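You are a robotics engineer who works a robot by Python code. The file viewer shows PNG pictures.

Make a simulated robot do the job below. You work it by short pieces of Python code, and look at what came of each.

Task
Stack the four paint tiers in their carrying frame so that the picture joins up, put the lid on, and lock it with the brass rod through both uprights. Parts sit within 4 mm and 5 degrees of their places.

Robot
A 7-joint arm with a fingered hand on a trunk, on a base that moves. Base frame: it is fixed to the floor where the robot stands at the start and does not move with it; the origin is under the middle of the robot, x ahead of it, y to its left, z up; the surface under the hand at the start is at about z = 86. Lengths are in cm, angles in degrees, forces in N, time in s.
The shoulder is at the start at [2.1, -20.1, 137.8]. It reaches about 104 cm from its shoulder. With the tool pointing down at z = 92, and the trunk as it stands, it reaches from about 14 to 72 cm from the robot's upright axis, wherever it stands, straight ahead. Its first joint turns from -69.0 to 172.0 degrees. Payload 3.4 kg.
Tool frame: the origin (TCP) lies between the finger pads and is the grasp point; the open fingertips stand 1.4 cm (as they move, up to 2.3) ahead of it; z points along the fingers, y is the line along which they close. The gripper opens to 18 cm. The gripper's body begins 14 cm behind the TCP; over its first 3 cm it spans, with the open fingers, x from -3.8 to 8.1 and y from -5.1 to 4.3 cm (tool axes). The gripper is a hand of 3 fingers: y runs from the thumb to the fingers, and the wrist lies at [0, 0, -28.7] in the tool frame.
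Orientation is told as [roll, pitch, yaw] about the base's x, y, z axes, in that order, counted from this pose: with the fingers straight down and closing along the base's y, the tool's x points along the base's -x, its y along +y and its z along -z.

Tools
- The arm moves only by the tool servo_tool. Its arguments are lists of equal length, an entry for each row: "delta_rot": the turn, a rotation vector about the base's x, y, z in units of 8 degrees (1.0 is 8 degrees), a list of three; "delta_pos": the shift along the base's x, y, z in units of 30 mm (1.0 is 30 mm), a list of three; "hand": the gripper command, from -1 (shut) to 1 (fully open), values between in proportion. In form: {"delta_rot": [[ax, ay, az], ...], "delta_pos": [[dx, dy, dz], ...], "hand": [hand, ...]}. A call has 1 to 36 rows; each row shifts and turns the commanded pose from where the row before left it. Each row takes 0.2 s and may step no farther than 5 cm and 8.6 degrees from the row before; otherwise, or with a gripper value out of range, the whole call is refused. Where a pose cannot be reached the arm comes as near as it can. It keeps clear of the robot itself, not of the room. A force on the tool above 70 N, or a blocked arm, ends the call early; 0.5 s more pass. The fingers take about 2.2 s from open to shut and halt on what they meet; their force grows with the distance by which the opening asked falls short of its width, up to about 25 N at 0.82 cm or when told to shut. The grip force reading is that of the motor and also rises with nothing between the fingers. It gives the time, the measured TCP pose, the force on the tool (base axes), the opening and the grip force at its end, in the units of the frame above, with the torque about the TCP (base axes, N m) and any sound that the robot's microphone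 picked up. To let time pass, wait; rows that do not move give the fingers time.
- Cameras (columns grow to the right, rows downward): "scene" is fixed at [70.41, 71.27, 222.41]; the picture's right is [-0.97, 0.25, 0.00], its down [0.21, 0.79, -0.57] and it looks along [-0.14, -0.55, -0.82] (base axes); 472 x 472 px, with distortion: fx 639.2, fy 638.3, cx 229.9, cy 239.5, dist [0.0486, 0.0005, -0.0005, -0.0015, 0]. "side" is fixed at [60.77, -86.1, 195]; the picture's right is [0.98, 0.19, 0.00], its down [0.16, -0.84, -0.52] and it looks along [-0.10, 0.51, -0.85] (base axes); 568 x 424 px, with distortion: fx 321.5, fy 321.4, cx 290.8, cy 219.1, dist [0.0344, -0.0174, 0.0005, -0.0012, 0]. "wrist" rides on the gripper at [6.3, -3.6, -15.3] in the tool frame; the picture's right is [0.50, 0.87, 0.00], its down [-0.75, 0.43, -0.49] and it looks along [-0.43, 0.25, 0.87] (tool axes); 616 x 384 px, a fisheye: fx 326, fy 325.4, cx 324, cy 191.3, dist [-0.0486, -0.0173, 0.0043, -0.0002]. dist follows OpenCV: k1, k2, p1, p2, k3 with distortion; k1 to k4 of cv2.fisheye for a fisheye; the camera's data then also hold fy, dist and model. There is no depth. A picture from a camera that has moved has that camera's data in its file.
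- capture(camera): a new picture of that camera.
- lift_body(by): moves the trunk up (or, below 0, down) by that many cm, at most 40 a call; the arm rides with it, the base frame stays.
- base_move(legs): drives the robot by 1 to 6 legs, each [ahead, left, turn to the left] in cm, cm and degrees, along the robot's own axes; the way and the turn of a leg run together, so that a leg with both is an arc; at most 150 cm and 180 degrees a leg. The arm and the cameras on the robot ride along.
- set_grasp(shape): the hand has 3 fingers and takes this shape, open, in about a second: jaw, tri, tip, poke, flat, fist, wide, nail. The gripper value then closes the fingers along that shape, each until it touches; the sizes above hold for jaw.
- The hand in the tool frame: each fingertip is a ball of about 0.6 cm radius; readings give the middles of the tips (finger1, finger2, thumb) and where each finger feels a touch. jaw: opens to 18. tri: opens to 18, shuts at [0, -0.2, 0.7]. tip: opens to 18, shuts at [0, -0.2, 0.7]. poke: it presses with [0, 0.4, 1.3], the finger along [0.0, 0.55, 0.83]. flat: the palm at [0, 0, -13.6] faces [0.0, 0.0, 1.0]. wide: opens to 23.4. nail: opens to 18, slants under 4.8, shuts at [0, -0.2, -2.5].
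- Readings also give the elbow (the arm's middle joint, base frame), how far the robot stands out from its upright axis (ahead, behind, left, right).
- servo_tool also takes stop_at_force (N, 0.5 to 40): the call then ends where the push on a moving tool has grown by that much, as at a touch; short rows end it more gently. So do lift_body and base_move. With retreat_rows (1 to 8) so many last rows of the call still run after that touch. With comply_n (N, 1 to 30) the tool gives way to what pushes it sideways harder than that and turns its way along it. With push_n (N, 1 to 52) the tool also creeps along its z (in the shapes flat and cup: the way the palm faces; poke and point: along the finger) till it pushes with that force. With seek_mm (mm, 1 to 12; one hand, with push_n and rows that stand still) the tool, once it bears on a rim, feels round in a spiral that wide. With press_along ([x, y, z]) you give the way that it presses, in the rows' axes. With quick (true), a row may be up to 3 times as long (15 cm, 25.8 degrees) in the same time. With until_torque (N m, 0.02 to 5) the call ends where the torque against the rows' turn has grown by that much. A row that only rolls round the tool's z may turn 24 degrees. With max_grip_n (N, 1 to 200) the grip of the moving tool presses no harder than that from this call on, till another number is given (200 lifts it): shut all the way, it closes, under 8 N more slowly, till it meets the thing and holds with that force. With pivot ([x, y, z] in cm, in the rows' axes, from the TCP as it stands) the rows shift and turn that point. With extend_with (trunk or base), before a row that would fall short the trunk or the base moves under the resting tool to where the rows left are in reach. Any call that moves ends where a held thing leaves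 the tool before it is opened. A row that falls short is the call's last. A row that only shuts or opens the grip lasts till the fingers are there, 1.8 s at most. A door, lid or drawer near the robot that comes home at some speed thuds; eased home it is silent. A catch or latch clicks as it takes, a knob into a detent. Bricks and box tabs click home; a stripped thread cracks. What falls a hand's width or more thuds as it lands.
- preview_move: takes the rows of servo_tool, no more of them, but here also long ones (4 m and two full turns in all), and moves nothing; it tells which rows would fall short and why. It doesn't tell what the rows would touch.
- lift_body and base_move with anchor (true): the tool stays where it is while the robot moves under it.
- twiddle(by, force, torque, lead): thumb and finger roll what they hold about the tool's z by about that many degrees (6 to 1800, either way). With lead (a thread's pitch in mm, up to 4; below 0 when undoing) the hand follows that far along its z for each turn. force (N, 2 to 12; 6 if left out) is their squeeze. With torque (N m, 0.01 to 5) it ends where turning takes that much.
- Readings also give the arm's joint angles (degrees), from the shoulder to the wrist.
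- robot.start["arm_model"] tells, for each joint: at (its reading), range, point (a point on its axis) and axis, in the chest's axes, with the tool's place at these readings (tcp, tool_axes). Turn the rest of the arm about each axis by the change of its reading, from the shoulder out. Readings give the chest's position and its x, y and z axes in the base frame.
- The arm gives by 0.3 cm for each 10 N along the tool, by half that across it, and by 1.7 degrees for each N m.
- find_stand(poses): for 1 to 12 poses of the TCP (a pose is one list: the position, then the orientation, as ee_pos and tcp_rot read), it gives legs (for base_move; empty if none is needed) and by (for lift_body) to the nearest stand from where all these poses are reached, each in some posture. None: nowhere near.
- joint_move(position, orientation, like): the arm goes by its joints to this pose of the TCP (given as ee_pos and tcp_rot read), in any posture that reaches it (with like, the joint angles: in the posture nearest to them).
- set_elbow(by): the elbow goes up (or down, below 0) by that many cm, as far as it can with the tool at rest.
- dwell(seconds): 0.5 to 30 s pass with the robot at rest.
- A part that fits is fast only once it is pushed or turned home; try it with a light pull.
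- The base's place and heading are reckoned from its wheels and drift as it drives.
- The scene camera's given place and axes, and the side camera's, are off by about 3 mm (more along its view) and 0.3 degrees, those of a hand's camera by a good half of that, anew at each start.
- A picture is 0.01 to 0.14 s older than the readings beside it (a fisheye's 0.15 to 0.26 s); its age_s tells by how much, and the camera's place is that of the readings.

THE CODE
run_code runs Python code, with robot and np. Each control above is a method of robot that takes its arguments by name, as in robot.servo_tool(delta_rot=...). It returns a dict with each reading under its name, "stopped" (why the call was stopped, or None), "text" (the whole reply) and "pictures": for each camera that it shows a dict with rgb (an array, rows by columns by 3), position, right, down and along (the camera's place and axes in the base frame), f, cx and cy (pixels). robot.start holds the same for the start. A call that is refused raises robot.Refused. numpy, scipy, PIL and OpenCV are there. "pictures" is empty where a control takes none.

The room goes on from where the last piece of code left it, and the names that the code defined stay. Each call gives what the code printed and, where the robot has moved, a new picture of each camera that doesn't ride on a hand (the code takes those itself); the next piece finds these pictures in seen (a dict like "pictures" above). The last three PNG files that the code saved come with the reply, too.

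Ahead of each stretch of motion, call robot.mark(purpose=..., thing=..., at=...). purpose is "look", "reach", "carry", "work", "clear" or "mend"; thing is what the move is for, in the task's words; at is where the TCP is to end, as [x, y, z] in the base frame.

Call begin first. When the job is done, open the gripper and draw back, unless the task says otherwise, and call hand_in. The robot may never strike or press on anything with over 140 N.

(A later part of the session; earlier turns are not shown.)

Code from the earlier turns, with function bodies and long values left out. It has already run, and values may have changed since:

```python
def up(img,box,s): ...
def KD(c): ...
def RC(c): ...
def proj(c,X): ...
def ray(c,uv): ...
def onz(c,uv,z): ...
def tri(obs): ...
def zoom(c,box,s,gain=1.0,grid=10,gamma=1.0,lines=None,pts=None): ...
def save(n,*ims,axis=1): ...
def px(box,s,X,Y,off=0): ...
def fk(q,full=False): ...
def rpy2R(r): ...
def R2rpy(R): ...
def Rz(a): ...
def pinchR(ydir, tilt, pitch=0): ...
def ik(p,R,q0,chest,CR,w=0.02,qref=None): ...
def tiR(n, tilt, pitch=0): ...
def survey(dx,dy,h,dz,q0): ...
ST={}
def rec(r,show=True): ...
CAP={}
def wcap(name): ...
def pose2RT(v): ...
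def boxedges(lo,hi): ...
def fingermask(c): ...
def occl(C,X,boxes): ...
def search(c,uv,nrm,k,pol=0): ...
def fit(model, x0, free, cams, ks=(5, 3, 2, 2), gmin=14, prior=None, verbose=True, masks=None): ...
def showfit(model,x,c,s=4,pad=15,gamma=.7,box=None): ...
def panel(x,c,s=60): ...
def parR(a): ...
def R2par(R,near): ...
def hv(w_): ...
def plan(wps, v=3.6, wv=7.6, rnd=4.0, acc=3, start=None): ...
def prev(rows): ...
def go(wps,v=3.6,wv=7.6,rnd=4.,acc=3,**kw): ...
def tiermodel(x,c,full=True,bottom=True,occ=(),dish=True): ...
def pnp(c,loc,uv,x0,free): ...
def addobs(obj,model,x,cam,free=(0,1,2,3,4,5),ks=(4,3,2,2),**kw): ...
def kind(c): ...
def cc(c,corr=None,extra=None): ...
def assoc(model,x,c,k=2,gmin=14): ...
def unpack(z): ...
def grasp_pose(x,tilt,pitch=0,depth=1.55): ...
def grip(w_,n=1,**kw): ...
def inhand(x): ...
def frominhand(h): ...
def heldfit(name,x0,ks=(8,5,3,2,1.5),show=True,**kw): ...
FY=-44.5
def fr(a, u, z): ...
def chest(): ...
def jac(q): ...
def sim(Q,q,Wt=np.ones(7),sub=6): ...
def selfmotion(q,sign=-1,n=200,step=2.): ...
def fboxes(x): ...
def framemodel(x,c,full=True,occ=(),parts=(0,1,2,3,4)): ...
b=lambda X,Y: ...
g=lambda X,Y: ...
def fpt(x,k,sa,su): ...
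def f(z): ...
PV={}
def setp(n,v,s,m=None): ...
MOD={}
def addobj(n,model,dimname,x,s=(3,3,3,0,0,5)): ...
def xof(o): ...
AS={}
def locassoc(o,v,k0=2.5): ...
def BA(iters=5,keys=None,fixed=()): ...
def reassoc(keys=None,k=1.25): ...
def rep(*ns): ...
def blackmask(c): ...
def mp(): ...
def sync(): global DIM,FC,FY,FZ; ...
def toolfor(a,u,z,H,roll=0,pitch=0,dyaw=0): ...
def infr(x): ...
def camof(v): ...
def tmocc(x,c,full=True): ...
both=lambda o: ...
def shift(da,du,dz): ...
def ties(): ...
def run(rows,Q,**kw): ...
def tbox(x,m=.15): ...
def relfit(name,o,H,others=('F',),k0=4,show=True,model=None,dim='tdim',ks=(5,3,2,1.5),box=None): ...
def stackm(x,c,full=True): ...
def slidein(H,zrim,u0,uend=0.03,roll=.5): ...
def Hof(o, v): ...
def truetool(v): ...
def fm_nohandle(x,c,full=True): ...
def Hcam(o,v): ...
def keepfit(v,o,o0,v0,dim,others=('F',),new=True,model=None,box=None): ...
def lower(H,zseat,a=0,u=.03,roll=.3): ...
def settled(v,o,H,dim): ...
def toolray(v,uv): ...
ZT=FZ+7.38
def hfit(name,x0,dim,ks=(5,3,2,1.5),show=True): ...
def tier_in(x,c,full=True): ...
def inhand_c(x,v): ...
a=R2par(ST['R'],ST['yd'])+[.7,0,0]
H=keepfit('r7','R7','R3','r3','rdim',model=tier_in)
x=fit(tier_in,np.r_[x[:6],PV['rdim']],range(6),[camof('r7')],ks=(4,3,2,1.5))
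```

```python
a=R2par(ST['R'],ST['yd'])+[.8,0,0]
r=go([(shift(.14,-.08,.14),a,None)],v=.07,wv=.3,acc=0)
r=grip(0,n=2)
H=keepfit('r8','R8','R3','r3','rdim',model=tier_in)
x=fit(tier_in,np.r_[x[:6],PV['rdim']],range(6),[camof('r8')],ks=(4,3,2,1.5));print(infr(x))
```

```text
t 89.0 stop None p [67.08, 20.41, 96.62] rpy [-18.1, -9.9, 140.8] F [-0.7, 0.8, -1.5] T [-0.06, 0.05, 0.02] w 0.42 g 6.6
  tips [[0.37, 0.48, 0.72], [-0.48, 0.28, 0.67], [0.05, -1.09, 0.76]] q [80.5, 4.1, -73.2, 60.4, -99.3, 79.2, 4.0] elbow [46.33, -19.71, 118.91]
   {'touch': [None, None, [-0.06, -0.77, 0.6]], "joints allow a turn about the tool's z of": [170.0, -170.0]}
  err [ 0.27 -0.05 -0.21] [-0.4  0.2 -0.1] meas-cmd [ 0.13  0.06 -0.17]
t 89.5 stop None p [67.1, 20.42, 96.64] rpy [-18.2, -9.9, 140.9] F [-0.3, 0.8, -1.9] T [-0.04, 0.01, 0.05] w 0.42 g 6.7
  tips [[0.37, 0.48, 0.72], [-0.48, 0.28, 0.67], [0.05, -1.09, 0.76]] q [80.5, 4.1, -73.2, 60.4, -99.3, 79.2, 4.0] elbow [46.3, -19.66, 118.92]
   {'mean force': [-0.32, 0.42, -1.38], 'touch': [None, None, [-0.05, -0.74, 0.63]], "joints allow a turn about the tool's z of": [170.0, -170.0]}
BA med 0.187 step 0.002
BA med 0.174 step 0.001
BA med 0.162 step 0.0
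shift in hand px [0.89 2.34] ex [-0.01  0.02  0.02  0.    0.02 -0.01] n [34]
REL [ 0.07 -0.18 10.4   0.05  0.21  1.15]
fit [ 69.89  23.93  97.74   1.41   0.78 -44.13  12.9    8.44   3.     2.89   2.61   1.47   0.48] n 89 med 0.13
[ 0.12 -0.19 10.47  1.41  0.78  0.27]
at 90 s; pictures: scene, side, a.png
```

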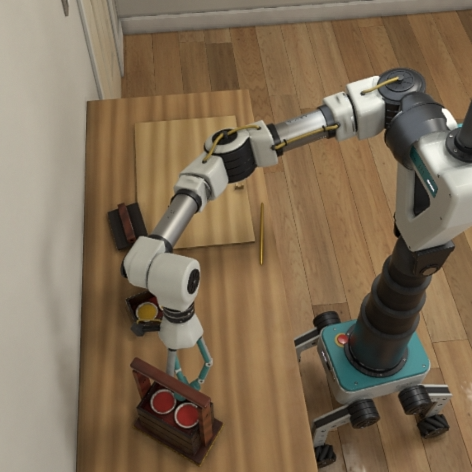

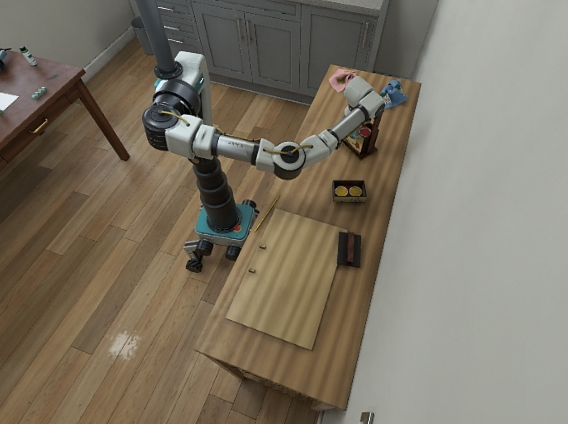

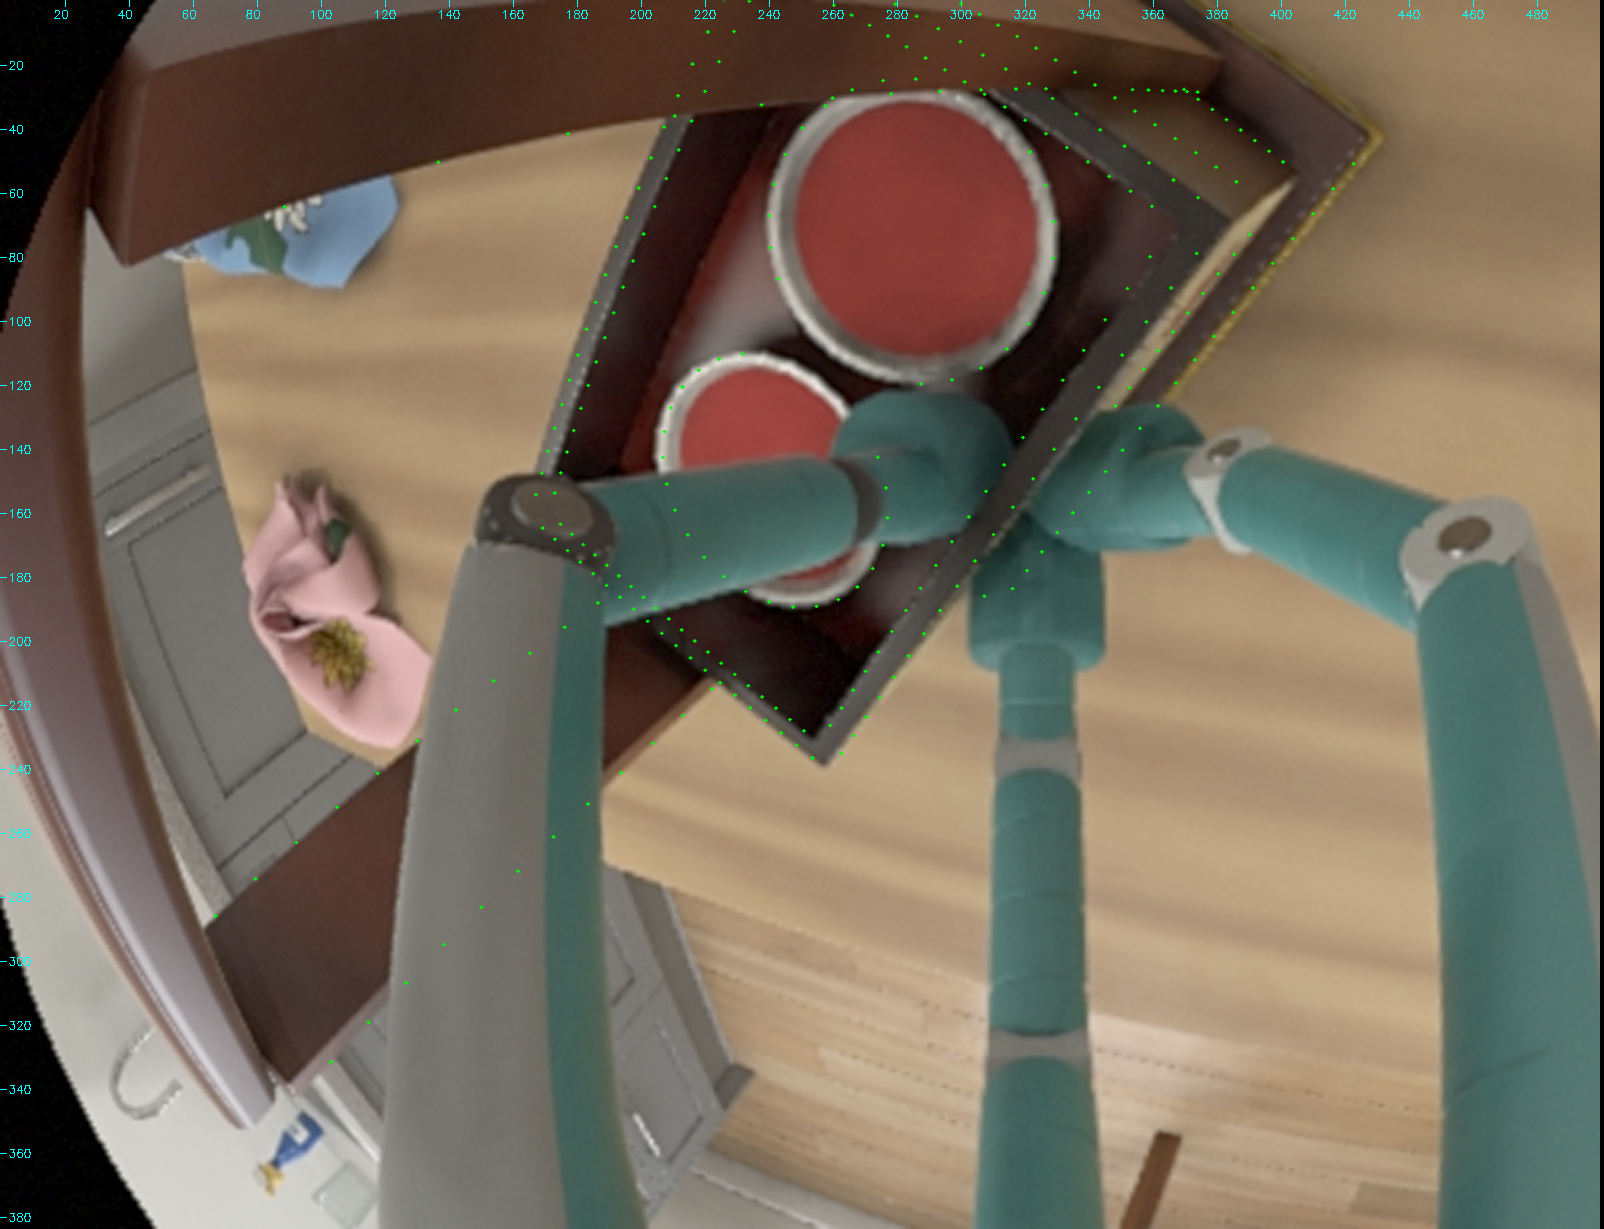

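```python
robot.mark(purpose='clear',thing='red paint tier',at=list(map(float,fr(0,-13,100))))
r=grip(2.8)
H=inhand(x)
H=settled('r9','T3',H,'rdim')
```

```text
t 91.0 stop None p [67.07, 20.3, 96.69] rpy [-18.4, -9.9, 140.9] F [-0.6, 0.0, -0.3] T [0.01, 0.0, -0.01] w 2.91 g 0.0
  tips [[1.69, 1.03, 0.65], [-1.68, 0.99, 0.67], [0.03, -2.0, 0.67]] q [80.5, 4.1, -73.2, 60.5, -99.3, 79.2, 4.0] elbow [46.3, -19.66, 118.92]
   {'mean force': [0.18, 0.09, -0.38], "joints allow a turn about the tool's z of": [170.0, -170.0]}
BA med 0.145 step 0.006
BA med 0.153 step 0.001
BA med 0.157 step 0.0
tips [[2.1, -5.28, -2.13], [-1.21, -5.53, -1.58], [0.37, -2.54, -0.94]]
n [90, 44] ex [-0.01  0.01  0.04  0.03 -0.01  0.01] [0.01 0.03 0.08 0.07 0.06 0.06]
REL [ 0.1  -0.12 10.35  0.13  0.55  0.31]
at 91 s; pictures: scene, side, a.png, b.png
```

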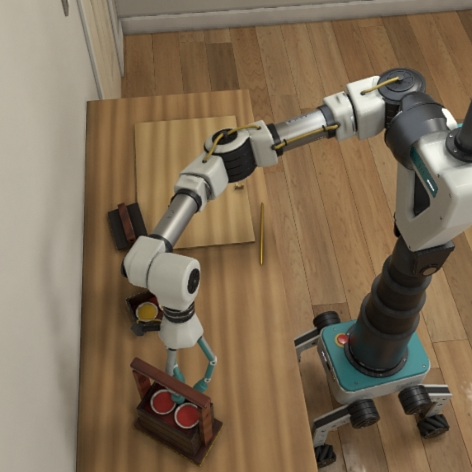

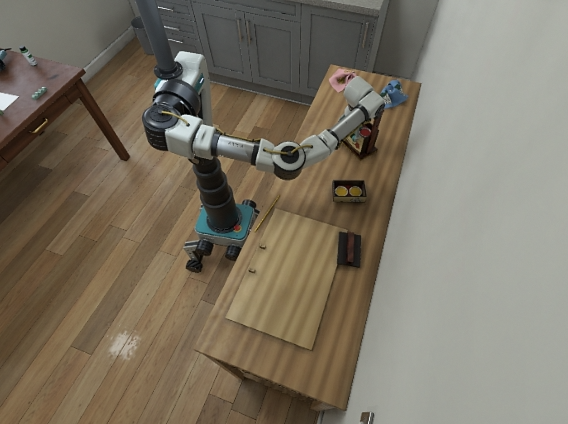

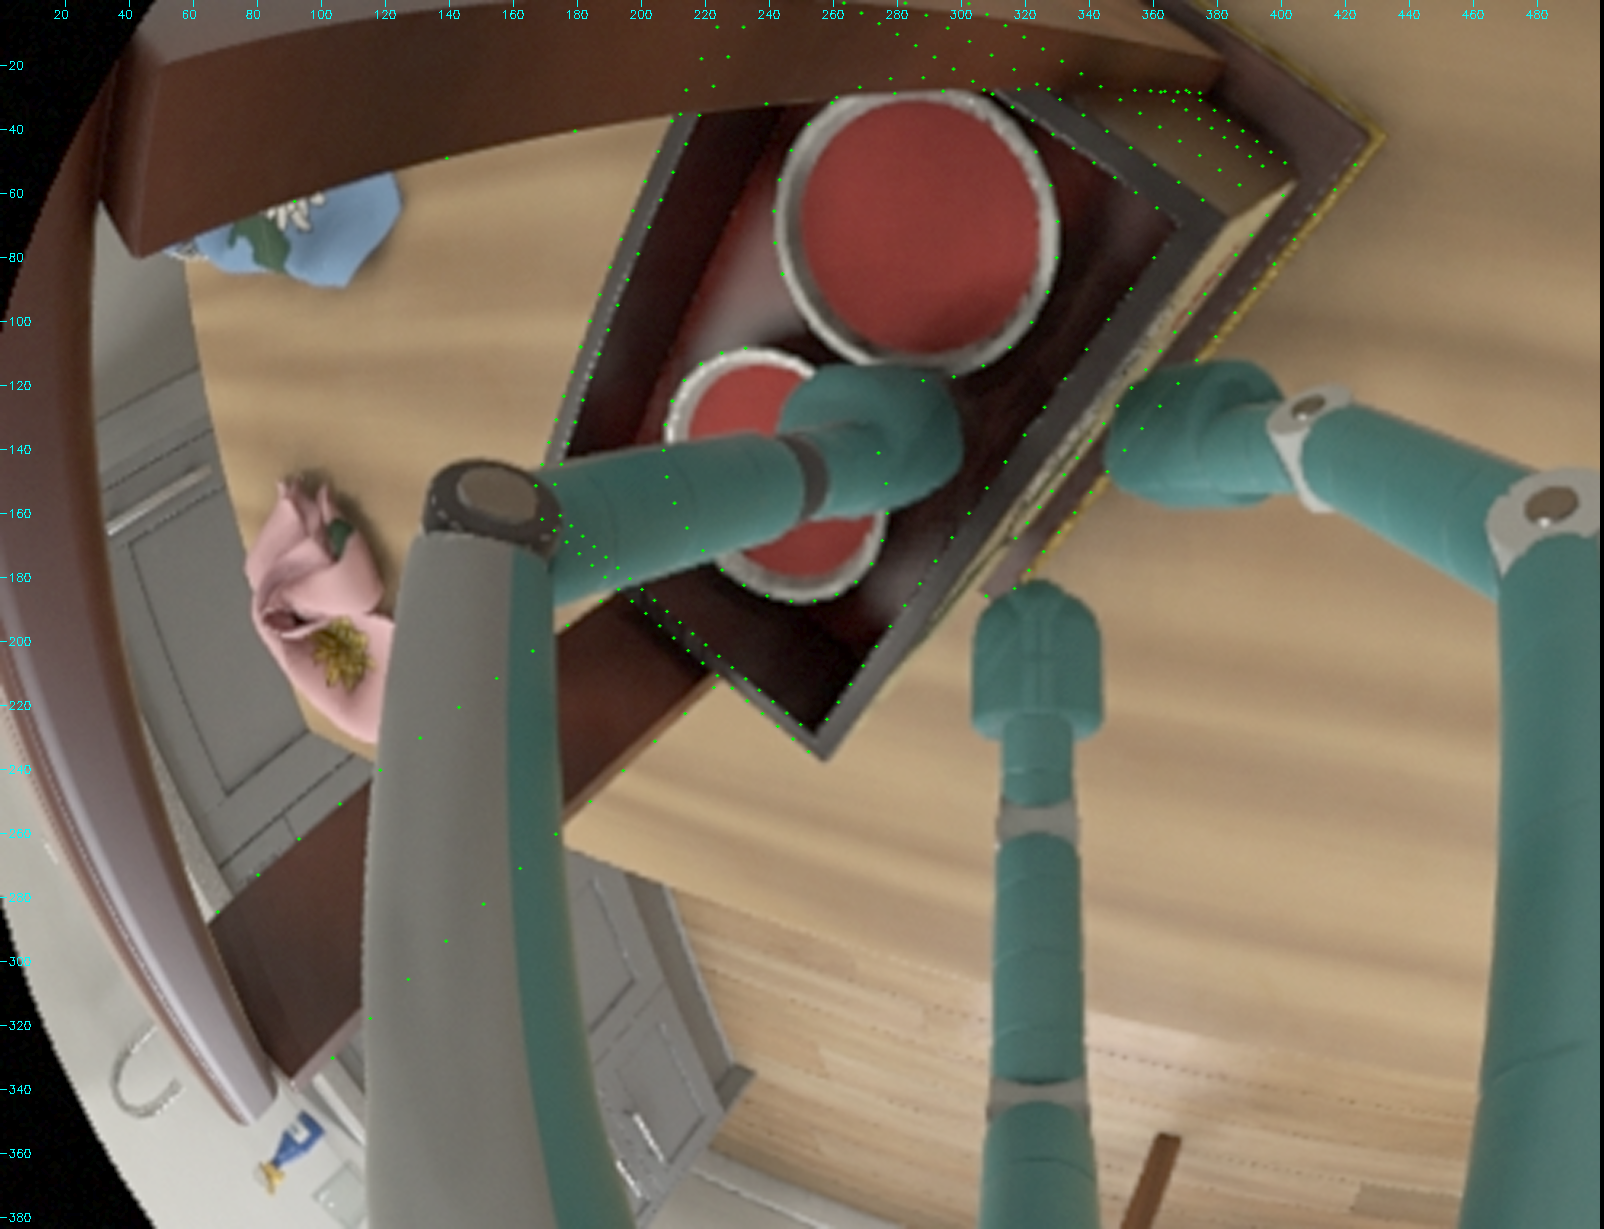

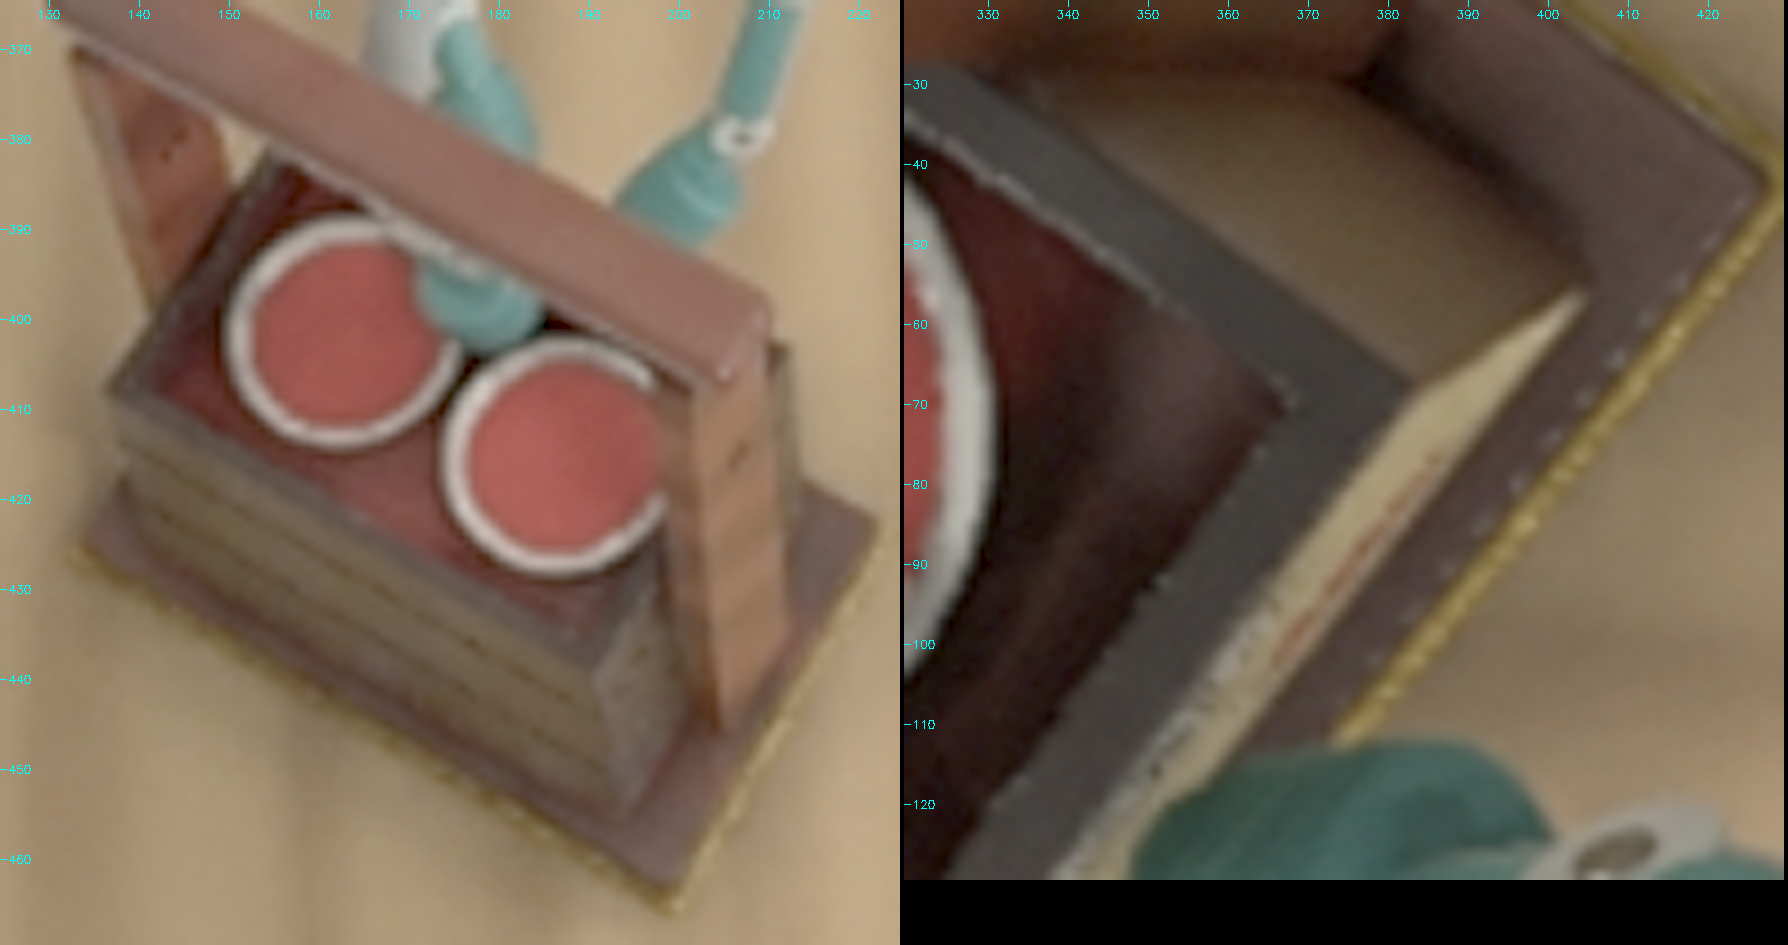

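```python
PV['T3'][3:5]=0;MOD['T3']=(stackm,'rdim');AS.pop(('T3','r9'),None);ZT=PV['T3'][2]
pg,Rg=grasp_pose(xof('Y'),26,depth=1.5);ag=R2par(Rg,280);pre=pg-5.5*Rg[:,2];print(pg,ag)
W_=[(shift(0,-.7,2.5),None,None),(shift(0,-9,3.0),(236,-21,-6),3.6),(pre+[-3,1,3.5],ag-[8,0,0],None),(pre,ag,None)]
rows,Q=plan(W_,rnd=[.8,5,4],v=3.2,acc=4);prev(rows);print(Q[:6,:3]-Q[0,:3]);print(sim(Q,ST['q'])[::3].round().astype(int))
robot.mark(purpose='reach',thing='yellow paint tier (top of the picture)',at=list(map(float,pg)))
r=run(rows,Q)
c=wcap('y0');c['xm']=blackmask(c)[0]
for k in [k for k in AS if k[1] in('r3','r4','r5','r6','r7','r8','r9','g3','g4','g5')and k[0]=='F']: AS.pop(k)
MOD['Y']=(tier_in,'ydim');locassoc('Y','y0',4)
for i in range(3): BA(3);reassoc(k=1.75 if i<2 else 1.25)
BA(3);rep('wrist','ydim','F','Y','ex_y0');sync()
save('a.png',showfit(tier_in,xof('Y'),camof('y0'),2.6,box=(0,0,616,384)))
save('b.png',zoom(robot.capture(camera='side')['pictures']['side'],(325,100,395,165),14,gamma=.6))
```

```text
[69.55 -8.89 88.98] [280.49 -26.     0.  ]
17 rows: every row is in reach
fingertips at the last pose, as now bent (base frame): [[71.7, -11.4, 92.9], [68.4, -12.0, 92.9], [69.5, -9.0, 94.2]]
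[[ 0.    0.    0.  ]
 [-0.11 -0.12  0.58]
 [-0.34 -0.35  1.74]
 [-1.33 -1.36  2.57]
 [-3.01 -3.07  2.72]
 [-4.79 -5.47  2.84]]
[[ 80   4 -73  60 -99  79   4]
 [ 82   7 -72  67 -99  81   6]
 [ 80  20 -72  86 -98  81   4]
 [ 77  31 -70  86 -93  80 -20]
 [ 74  38 -67  80 -87  82 -47]
 [ 73  38 -67  67 -83  86 -72]]
t 94.8 stop None p [69.92, -11.1, 93.98] rpy [-26.2, 0.2, -169.4] F [1.5, -0.3, -0.7] T [-0.01, -0.01, 0.03] w 3.6 g 0.0
  tips [[2.18, 1.2, 0.66], [-2.03, 1.17, 0.76], [-0.02, -2.48, 0.75]] q [73.5, 35.1, -67.3, 61.8, -83.5, 87.1, -77.4] elbow [40.25, -39.66, 116.27]
   {"joints allow a turn about the tool's z of": [250.0, -90.0]}
  err [-0.07  0.16  0.06] [ 0.11 -0.2   0.2 ] meas-cmd [ 0.05  0.11 -0.04]
BA med 0.145 step 0.021
BA med 0.146 step 0.02
BA med 0.145 step 0.013
BA med 0.143 step 0.003
wrist [ 0.02  0.01  0.12  0.23 -0.14 -0.08] sd [0.04 0.06 0.11 0.04 0.05 0.06]
ydim [12.9   8.45  3.37  2.89  2.6   1.93  0.48] sd [0.02 0.01 0.03 0.01 0.01 0.02 0.01]
F [ 69.97  24.13  87.19   0.     0.   -44.45] sd [0.05 0.05 0.14 0.   0.   0.09]
Y [68.76 -4.46 89.86  0.    0.   10.54] sd [0.04 0.04 0.13 0.   0.   0.1 ]
ex_y0 [-0.06  0.12  0.05  0.06  0.06 -0.05] sd [0.05 0.05 0.05 0.09 0.09 0.09]
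at 95 s; pictures: scene, side, a.png, b.png
```

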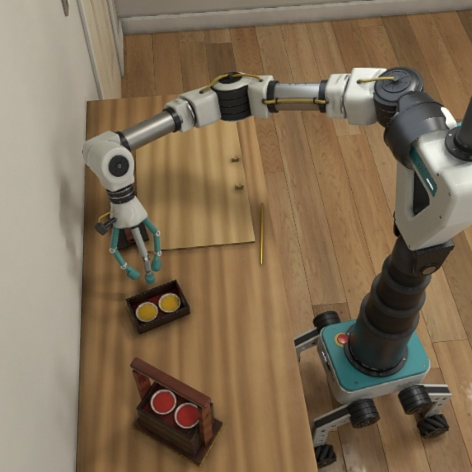

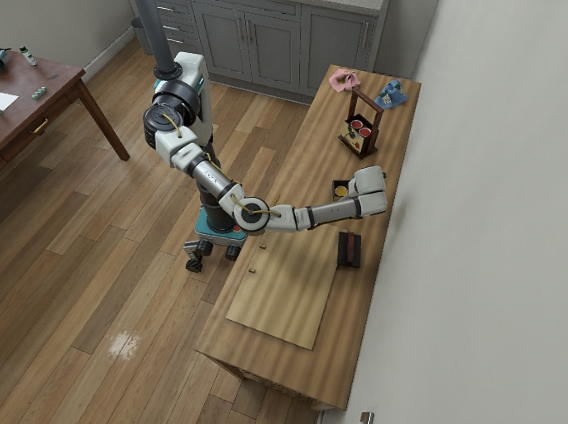

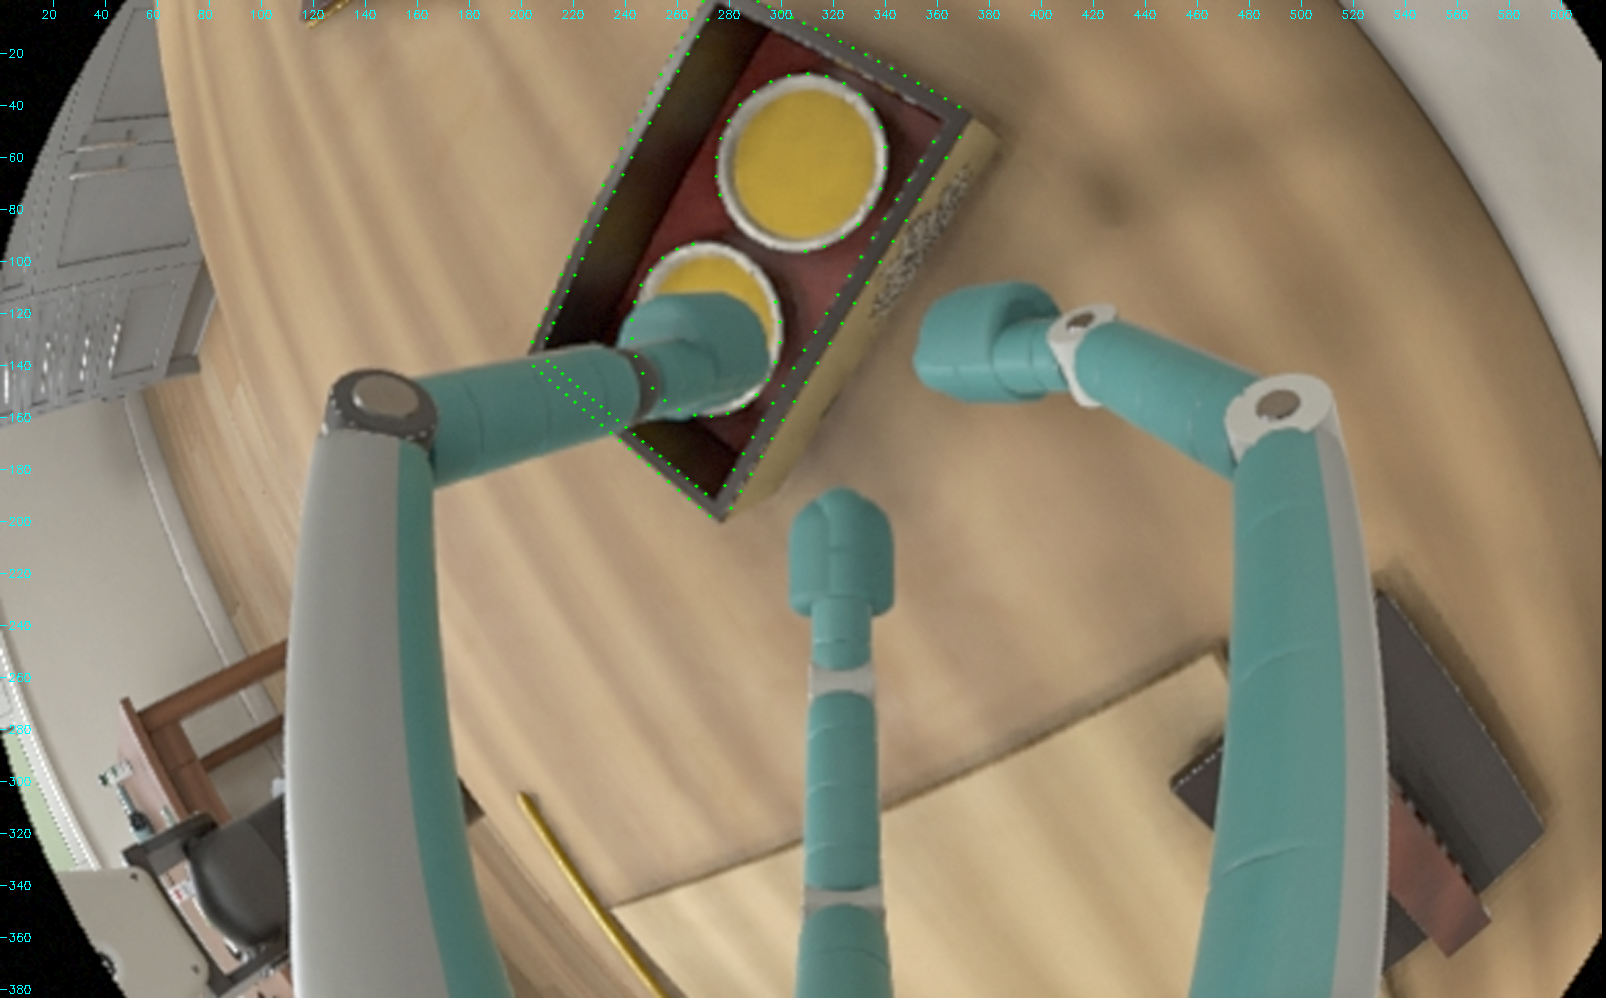

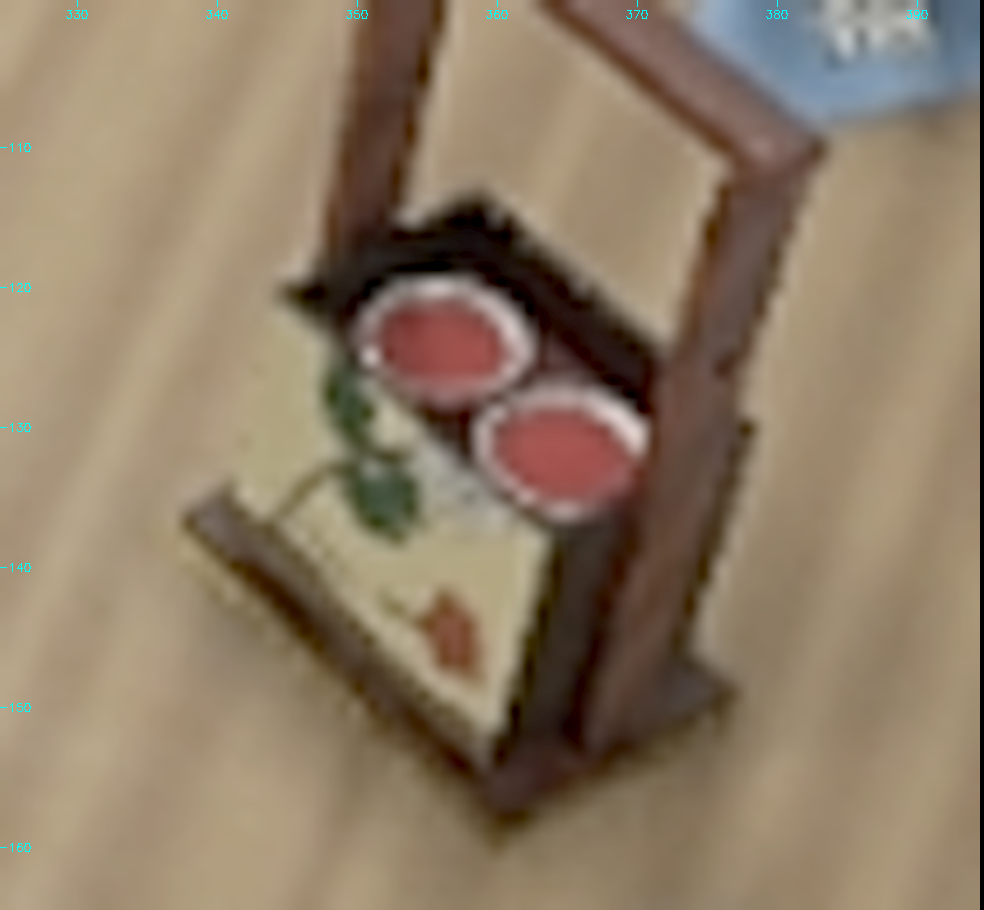

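```python
ZT=FZ+10.35;PV['T3'][:3]=fr(.1,-.12,ZT);PV['T3'][5]=FY+.3
pg,Rg=grasp_pose(xof('Y'),26,depth=1.55);lag=ST['p']-ST['cp']
r=go([(pg-2.5*Rg[:,2]+lag,None,None),(pg+lag,None,None)],v=1.5,acc=2)
r=grip(0,max_grip_n=4.5)
if r['touch'][2] is None or r['grip_force']<3: r=grip(0,n=3)
x=hfit('y1',xof('Y'),'ydim',ks=(6,4,3,2,1.5));H=inhand_c(x,'y1')
if r['touch'][2] is not None:
    robot.mark(purpose='carry',thing='yellow paint tier onto the red one in the frame',at=list(map(float,fr(0,-4.5,100.2))))
    r=go([(ST['p']+[-.3,0,3.5],None,None)],v=1.0,acc=2)
    x=hfit('y2',frominhand(H),'ydim',ks=(10,6,3,2,1.5));H=inhand_c(x,'y2')
```

```text
t 96.6 stop None p [69.55, -8.84, 88.78] rpy [-26.2, 0.3, -169.5] F [0.1, -0.5, 0.8] T [0.01, 0.0, 0.0] w 3.6 g 0.0
  tips [[2.18, 1.2, 0.66], [-2.03, 1.17, 0.76], [-0.02, -2.48, 0.75]] q [69.7, 33.0, -68.4, 61.1, -85.2, 82.3, -77.7] elbow [40.02, -38.5, 113.76]
   {"joints allow a turn about the tool's z of": [250.0, -90.0]}
  err [-0.09 -0.02 -0.  ] [-0.1 -0.   0.1] meas-cmd [-0.05  0.09 -0.04]
t 98.3 stop None p [69.65, -8.77, 88.77] rpy [-26.1, 0.3, -169.5] F [-0.3, -0.6, -0.2] T [-0.07, -0.03, -0.03] w 0.42 g 3.6
  tips [[0.6, 0.35, 0.91], [-0.53, 0.42, 0.84], [-0.04, -1.4, 0.81]] q [69.8, 32.9, -68.5, 60.9, -85.3, 82.3, -77.7] elbow [40.43, -38.31, 113.99]
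   {'mean force': [0.11, -0.33, -0.14], 'touch': [[0.53, 0.26, 1.31], [-0.33, 0.19, 1.2], [-0.07, -1.24, 0.36]], "joints allow a turn about the tool's z of": [250.0, -90.0]}
fit [68.62 -4.24 90.02  2.18 -4.65  6.75 12.9   8.45  3.37  2.89  2.6   1.93  0.48] n 109 med 0.47
tips in tier [[0.91, -4.58, -2.12], [-0.21, -4.74, -2.0], [0.24, -3.06, -1.27]]
t 100.0 stop None p [69.4, -8.92, 92.27] rpy [-26.0, 0.3, -169.5] F [-0.2, -0.2, -2.1] T [-0.06, 0.02, 0.0] w 0.7 g 4.4
  tips [[0.5, 0.45, 0.7], [-0.46, 0.42, 0.7], [-0.06, -1.32, 0.66]] q [72.2, 33.8, -67.9, 63.2, -84.6, 84.9, -75.3] elbow [40.41, -39.08, 115.63]
   {'touch': [None, None, [-0.1, -0.96, 0.5]], "joints allow a turn about the tool's z of": [250.0, -90.0]}
  err [ 0.05 -0.15  0.  ] [0.  0.1 0. ] meas-cmd [ 0.1   0.01 -0.05]
fit [68.6  -4.13 93.6   1.03 -0.81 10.48 12.9   8.45  3.37  2.89  2.6   1.93  0.48] n 124 med 0.33
tips in tier [[0.39, -4.99, -2.07], [-0.57, -4.96, -2.05], [-0.17, -3.4, -1.28]]
at 100 s; pictures: scene, side, a.png
```

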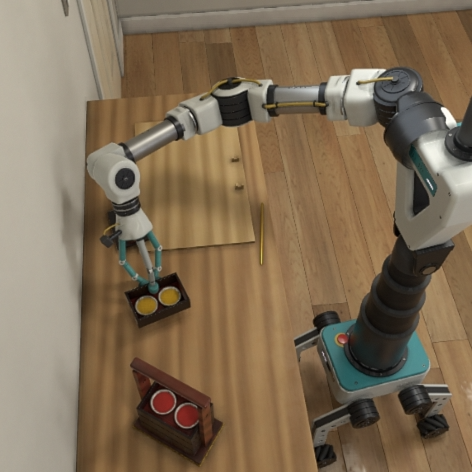

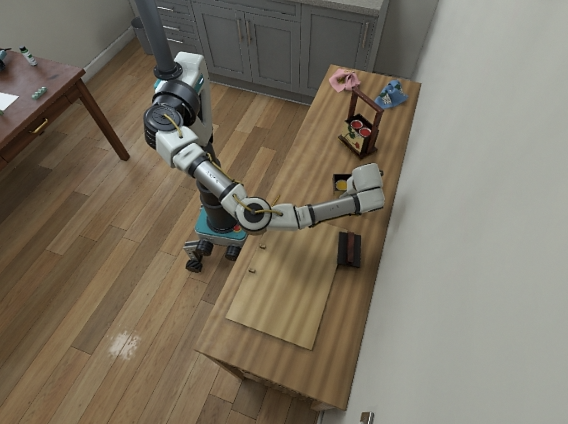

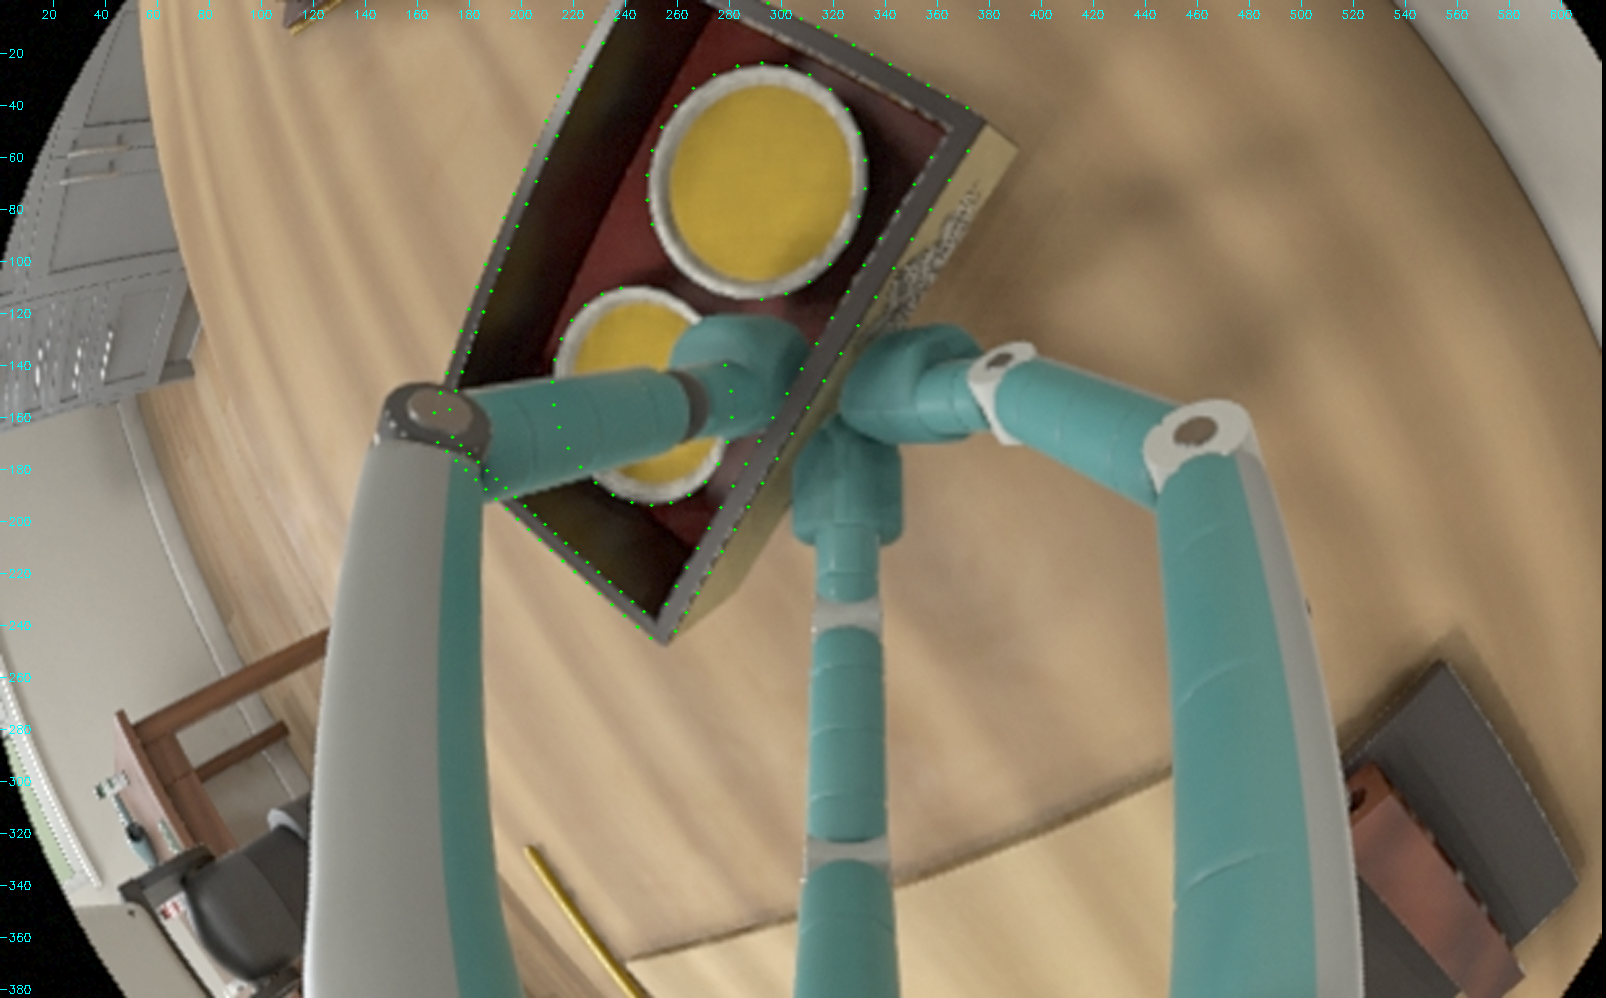

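```python
yd=ST['yd'];ST['yd']=230;p,a=toolfor(0,-9.2,ZT+3.37+.45+1.3,H,roll=1);ST['yd']=yd;print(p,a)
W_=[((62,-2,100),(256,-26,0),None),(p+np.r_[Rz(FY)[:2,:2]@[0,-5],.3],a+[4,0,0],None),(p,a,None)]
rows,Q=plan(W_,rnd=[6,4],v=2.4,wv=5,acc=4);prev(rows)
r=run(rows,Q)
H=relfit('y3','Y3',H,others=('F','T3'),dim='ydim',ks=(10,6,3,2,1.5),model=tier_in)
```

```text
[ 60.11  14.39 101.27] [225.58 -25.97  -0.51]
17 rows: every row is in reach
fingertips at the last pose, as now bent (base frame): [[60.4, 14.1, 100.5], [59.7, 14.7, 100.5], [61.1, 15.6, 101.2]]
t 104.0 stop None p [60.21, 14.61, 101.29] rpy [-26.0, -0.9, 135.8] F [0.4, 0.5, -0.4] T [-0.05, 0.05, 0.0] w 0.68 g 4.5
  tips [[0.5, 0.45, 0.7], [-0.46, 0.42, 0.7], [-0.06, -1.32, 0.66]] q [81.1, 17.8, -72.0, 95.8, -111.0, 82.2, 28.7] elbow [45.47, -28.78, 119.78]
   {'touch': [None, None, [0.07, -0.84, 0.53]], "joints allow a turn about the tool's z of": [170.0, -200.0]}
  err [0.1  0.22 0.02] [ 0.22 -0.03 -0.39] meas-cmd [ 0.21  0.22 -0.03]
BA med 0.186 step 0.009
BA med 0.175 step 0.001
BA med 0.183 step 0.001
tips [[0.37, -4.68, -1.94], [-0.59, -4.64, -1.94], [-0.19, -3.07, -1.19]]
n [110, 18, 54] ex [-0.03 -0.04  0.02 -0.03  0.07  0.04] [0.04 0.05 0.05 0.08 0.06 0.08]
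REL [-0.18 -9.12 15.37  1.86  1.29  0.51]
at 104 s; pictures: scene, side, a.png
```

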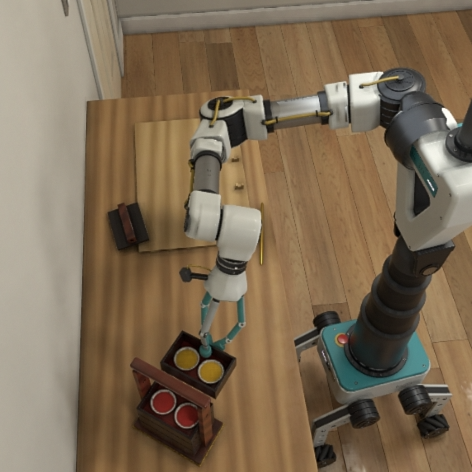

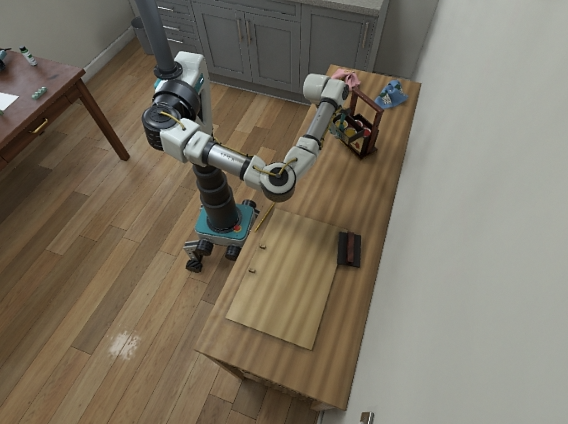

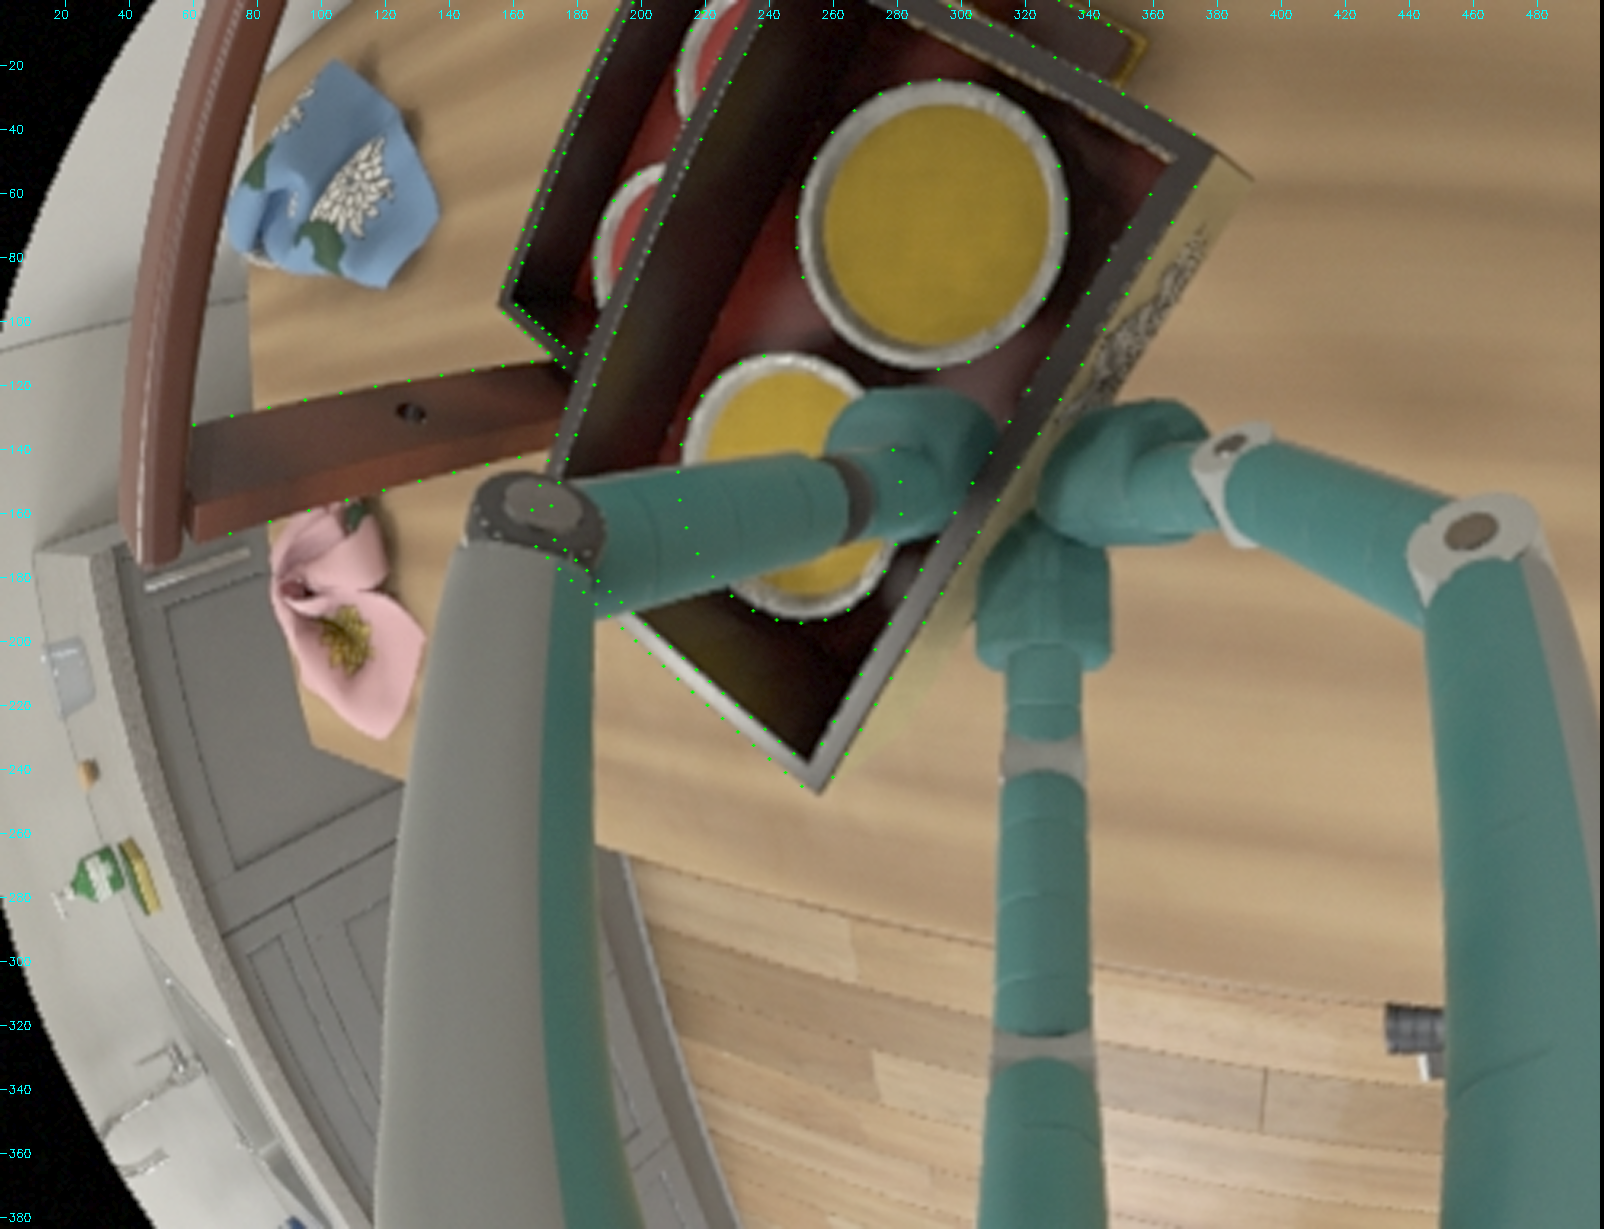

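```python
zr=ZT+3.37+.45+.55
p1,a1=toolfor(.05,-7,zr+.3,H,roll=1.8,dyaw=.2);p2,a2=toolfor(.05,-.16,zr,H,roll=1.8,dyaw=.2);print(p1,a1,p2,a2)
kn=p2+parR(a2)@np.array([0,-5.8,-6.9]);print('knuckle',infr(np.r_[kn,0,0,0])[:3])
r=go([(p1,a1,None),(p2,a2,None)],v=.5,wv=1.2,acc=1,rnd=.4,stop_at_force=3)
H=keepfit('y4','Y4','Y3','y3','ydim',model=tier_in)
x=fit(tier_in,xof('Y4'),range(6),[camof('y4')],ks=(3,2,1.5));print(infr(x))
```

```text
[ 61.86  15.96 100.94] [225.49 -25.95   0.39] [ 66.65  20.84 100.64] [225.49 -25.95   0.39]
knuckle [-0.13 -2.48 22.2 ]
t 106.8 stop stopped in row 11: the force on the tool changed by as much as was asked; the commanded pose now lies on the row's line, as far along as the tool got p [63.1, 17.07, 100.79] rpy [-26.1, 0.4, 135.5] F [0.1, -0.4, -1.1] T [-0.08, 0.05, -0.04] w 0.67 g 3.6
  tips [[0.48, 0.42, 0.66], [-0.56, 0.35, 0.64], [-0.06, -1.32, 0.66]] q [81.9, 13.2, -72.9, 88.1, -112.5, 81.1, 25.9] elbow [46.36, -25.84, 120.3]
   {'touch': [None, None, [0.03, -0.89, 0.62]], "joints allow a turn about the tool's z of": [180.0, -200.0], 'stopped in row 11': "the force on the tool changed by as much as was asked; the commanded pose now lies on the row's line, as far along as the tool got"}
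  err [-3.55 -3.77  0.15] [ 0.01 -0.15  0.01] meas-cmd [0. 0. 0.]
BA med 0.225 step 0.006
BA med 0.139 step 0.001
BA med 0.144 step 0.001
shift in hand px [2.26 3.35] ex [ 0.11  0.1  -0.    0.06  0.01 -0.08] n [16]
REL [ 0.21 -5.16 14.96  1.82  0.03  0.21]
fit [ 66.43  20.22 102.52   2.48  -6.56 -51.66  12.9    8.45   3.37   2.89   2.6    1.93   0.48] n 92 med 0.32
[ 0.21 -5.27 15.33  2.48 -6.56 -7.21]
at 107 s; pictures: scene, side, a.png
```

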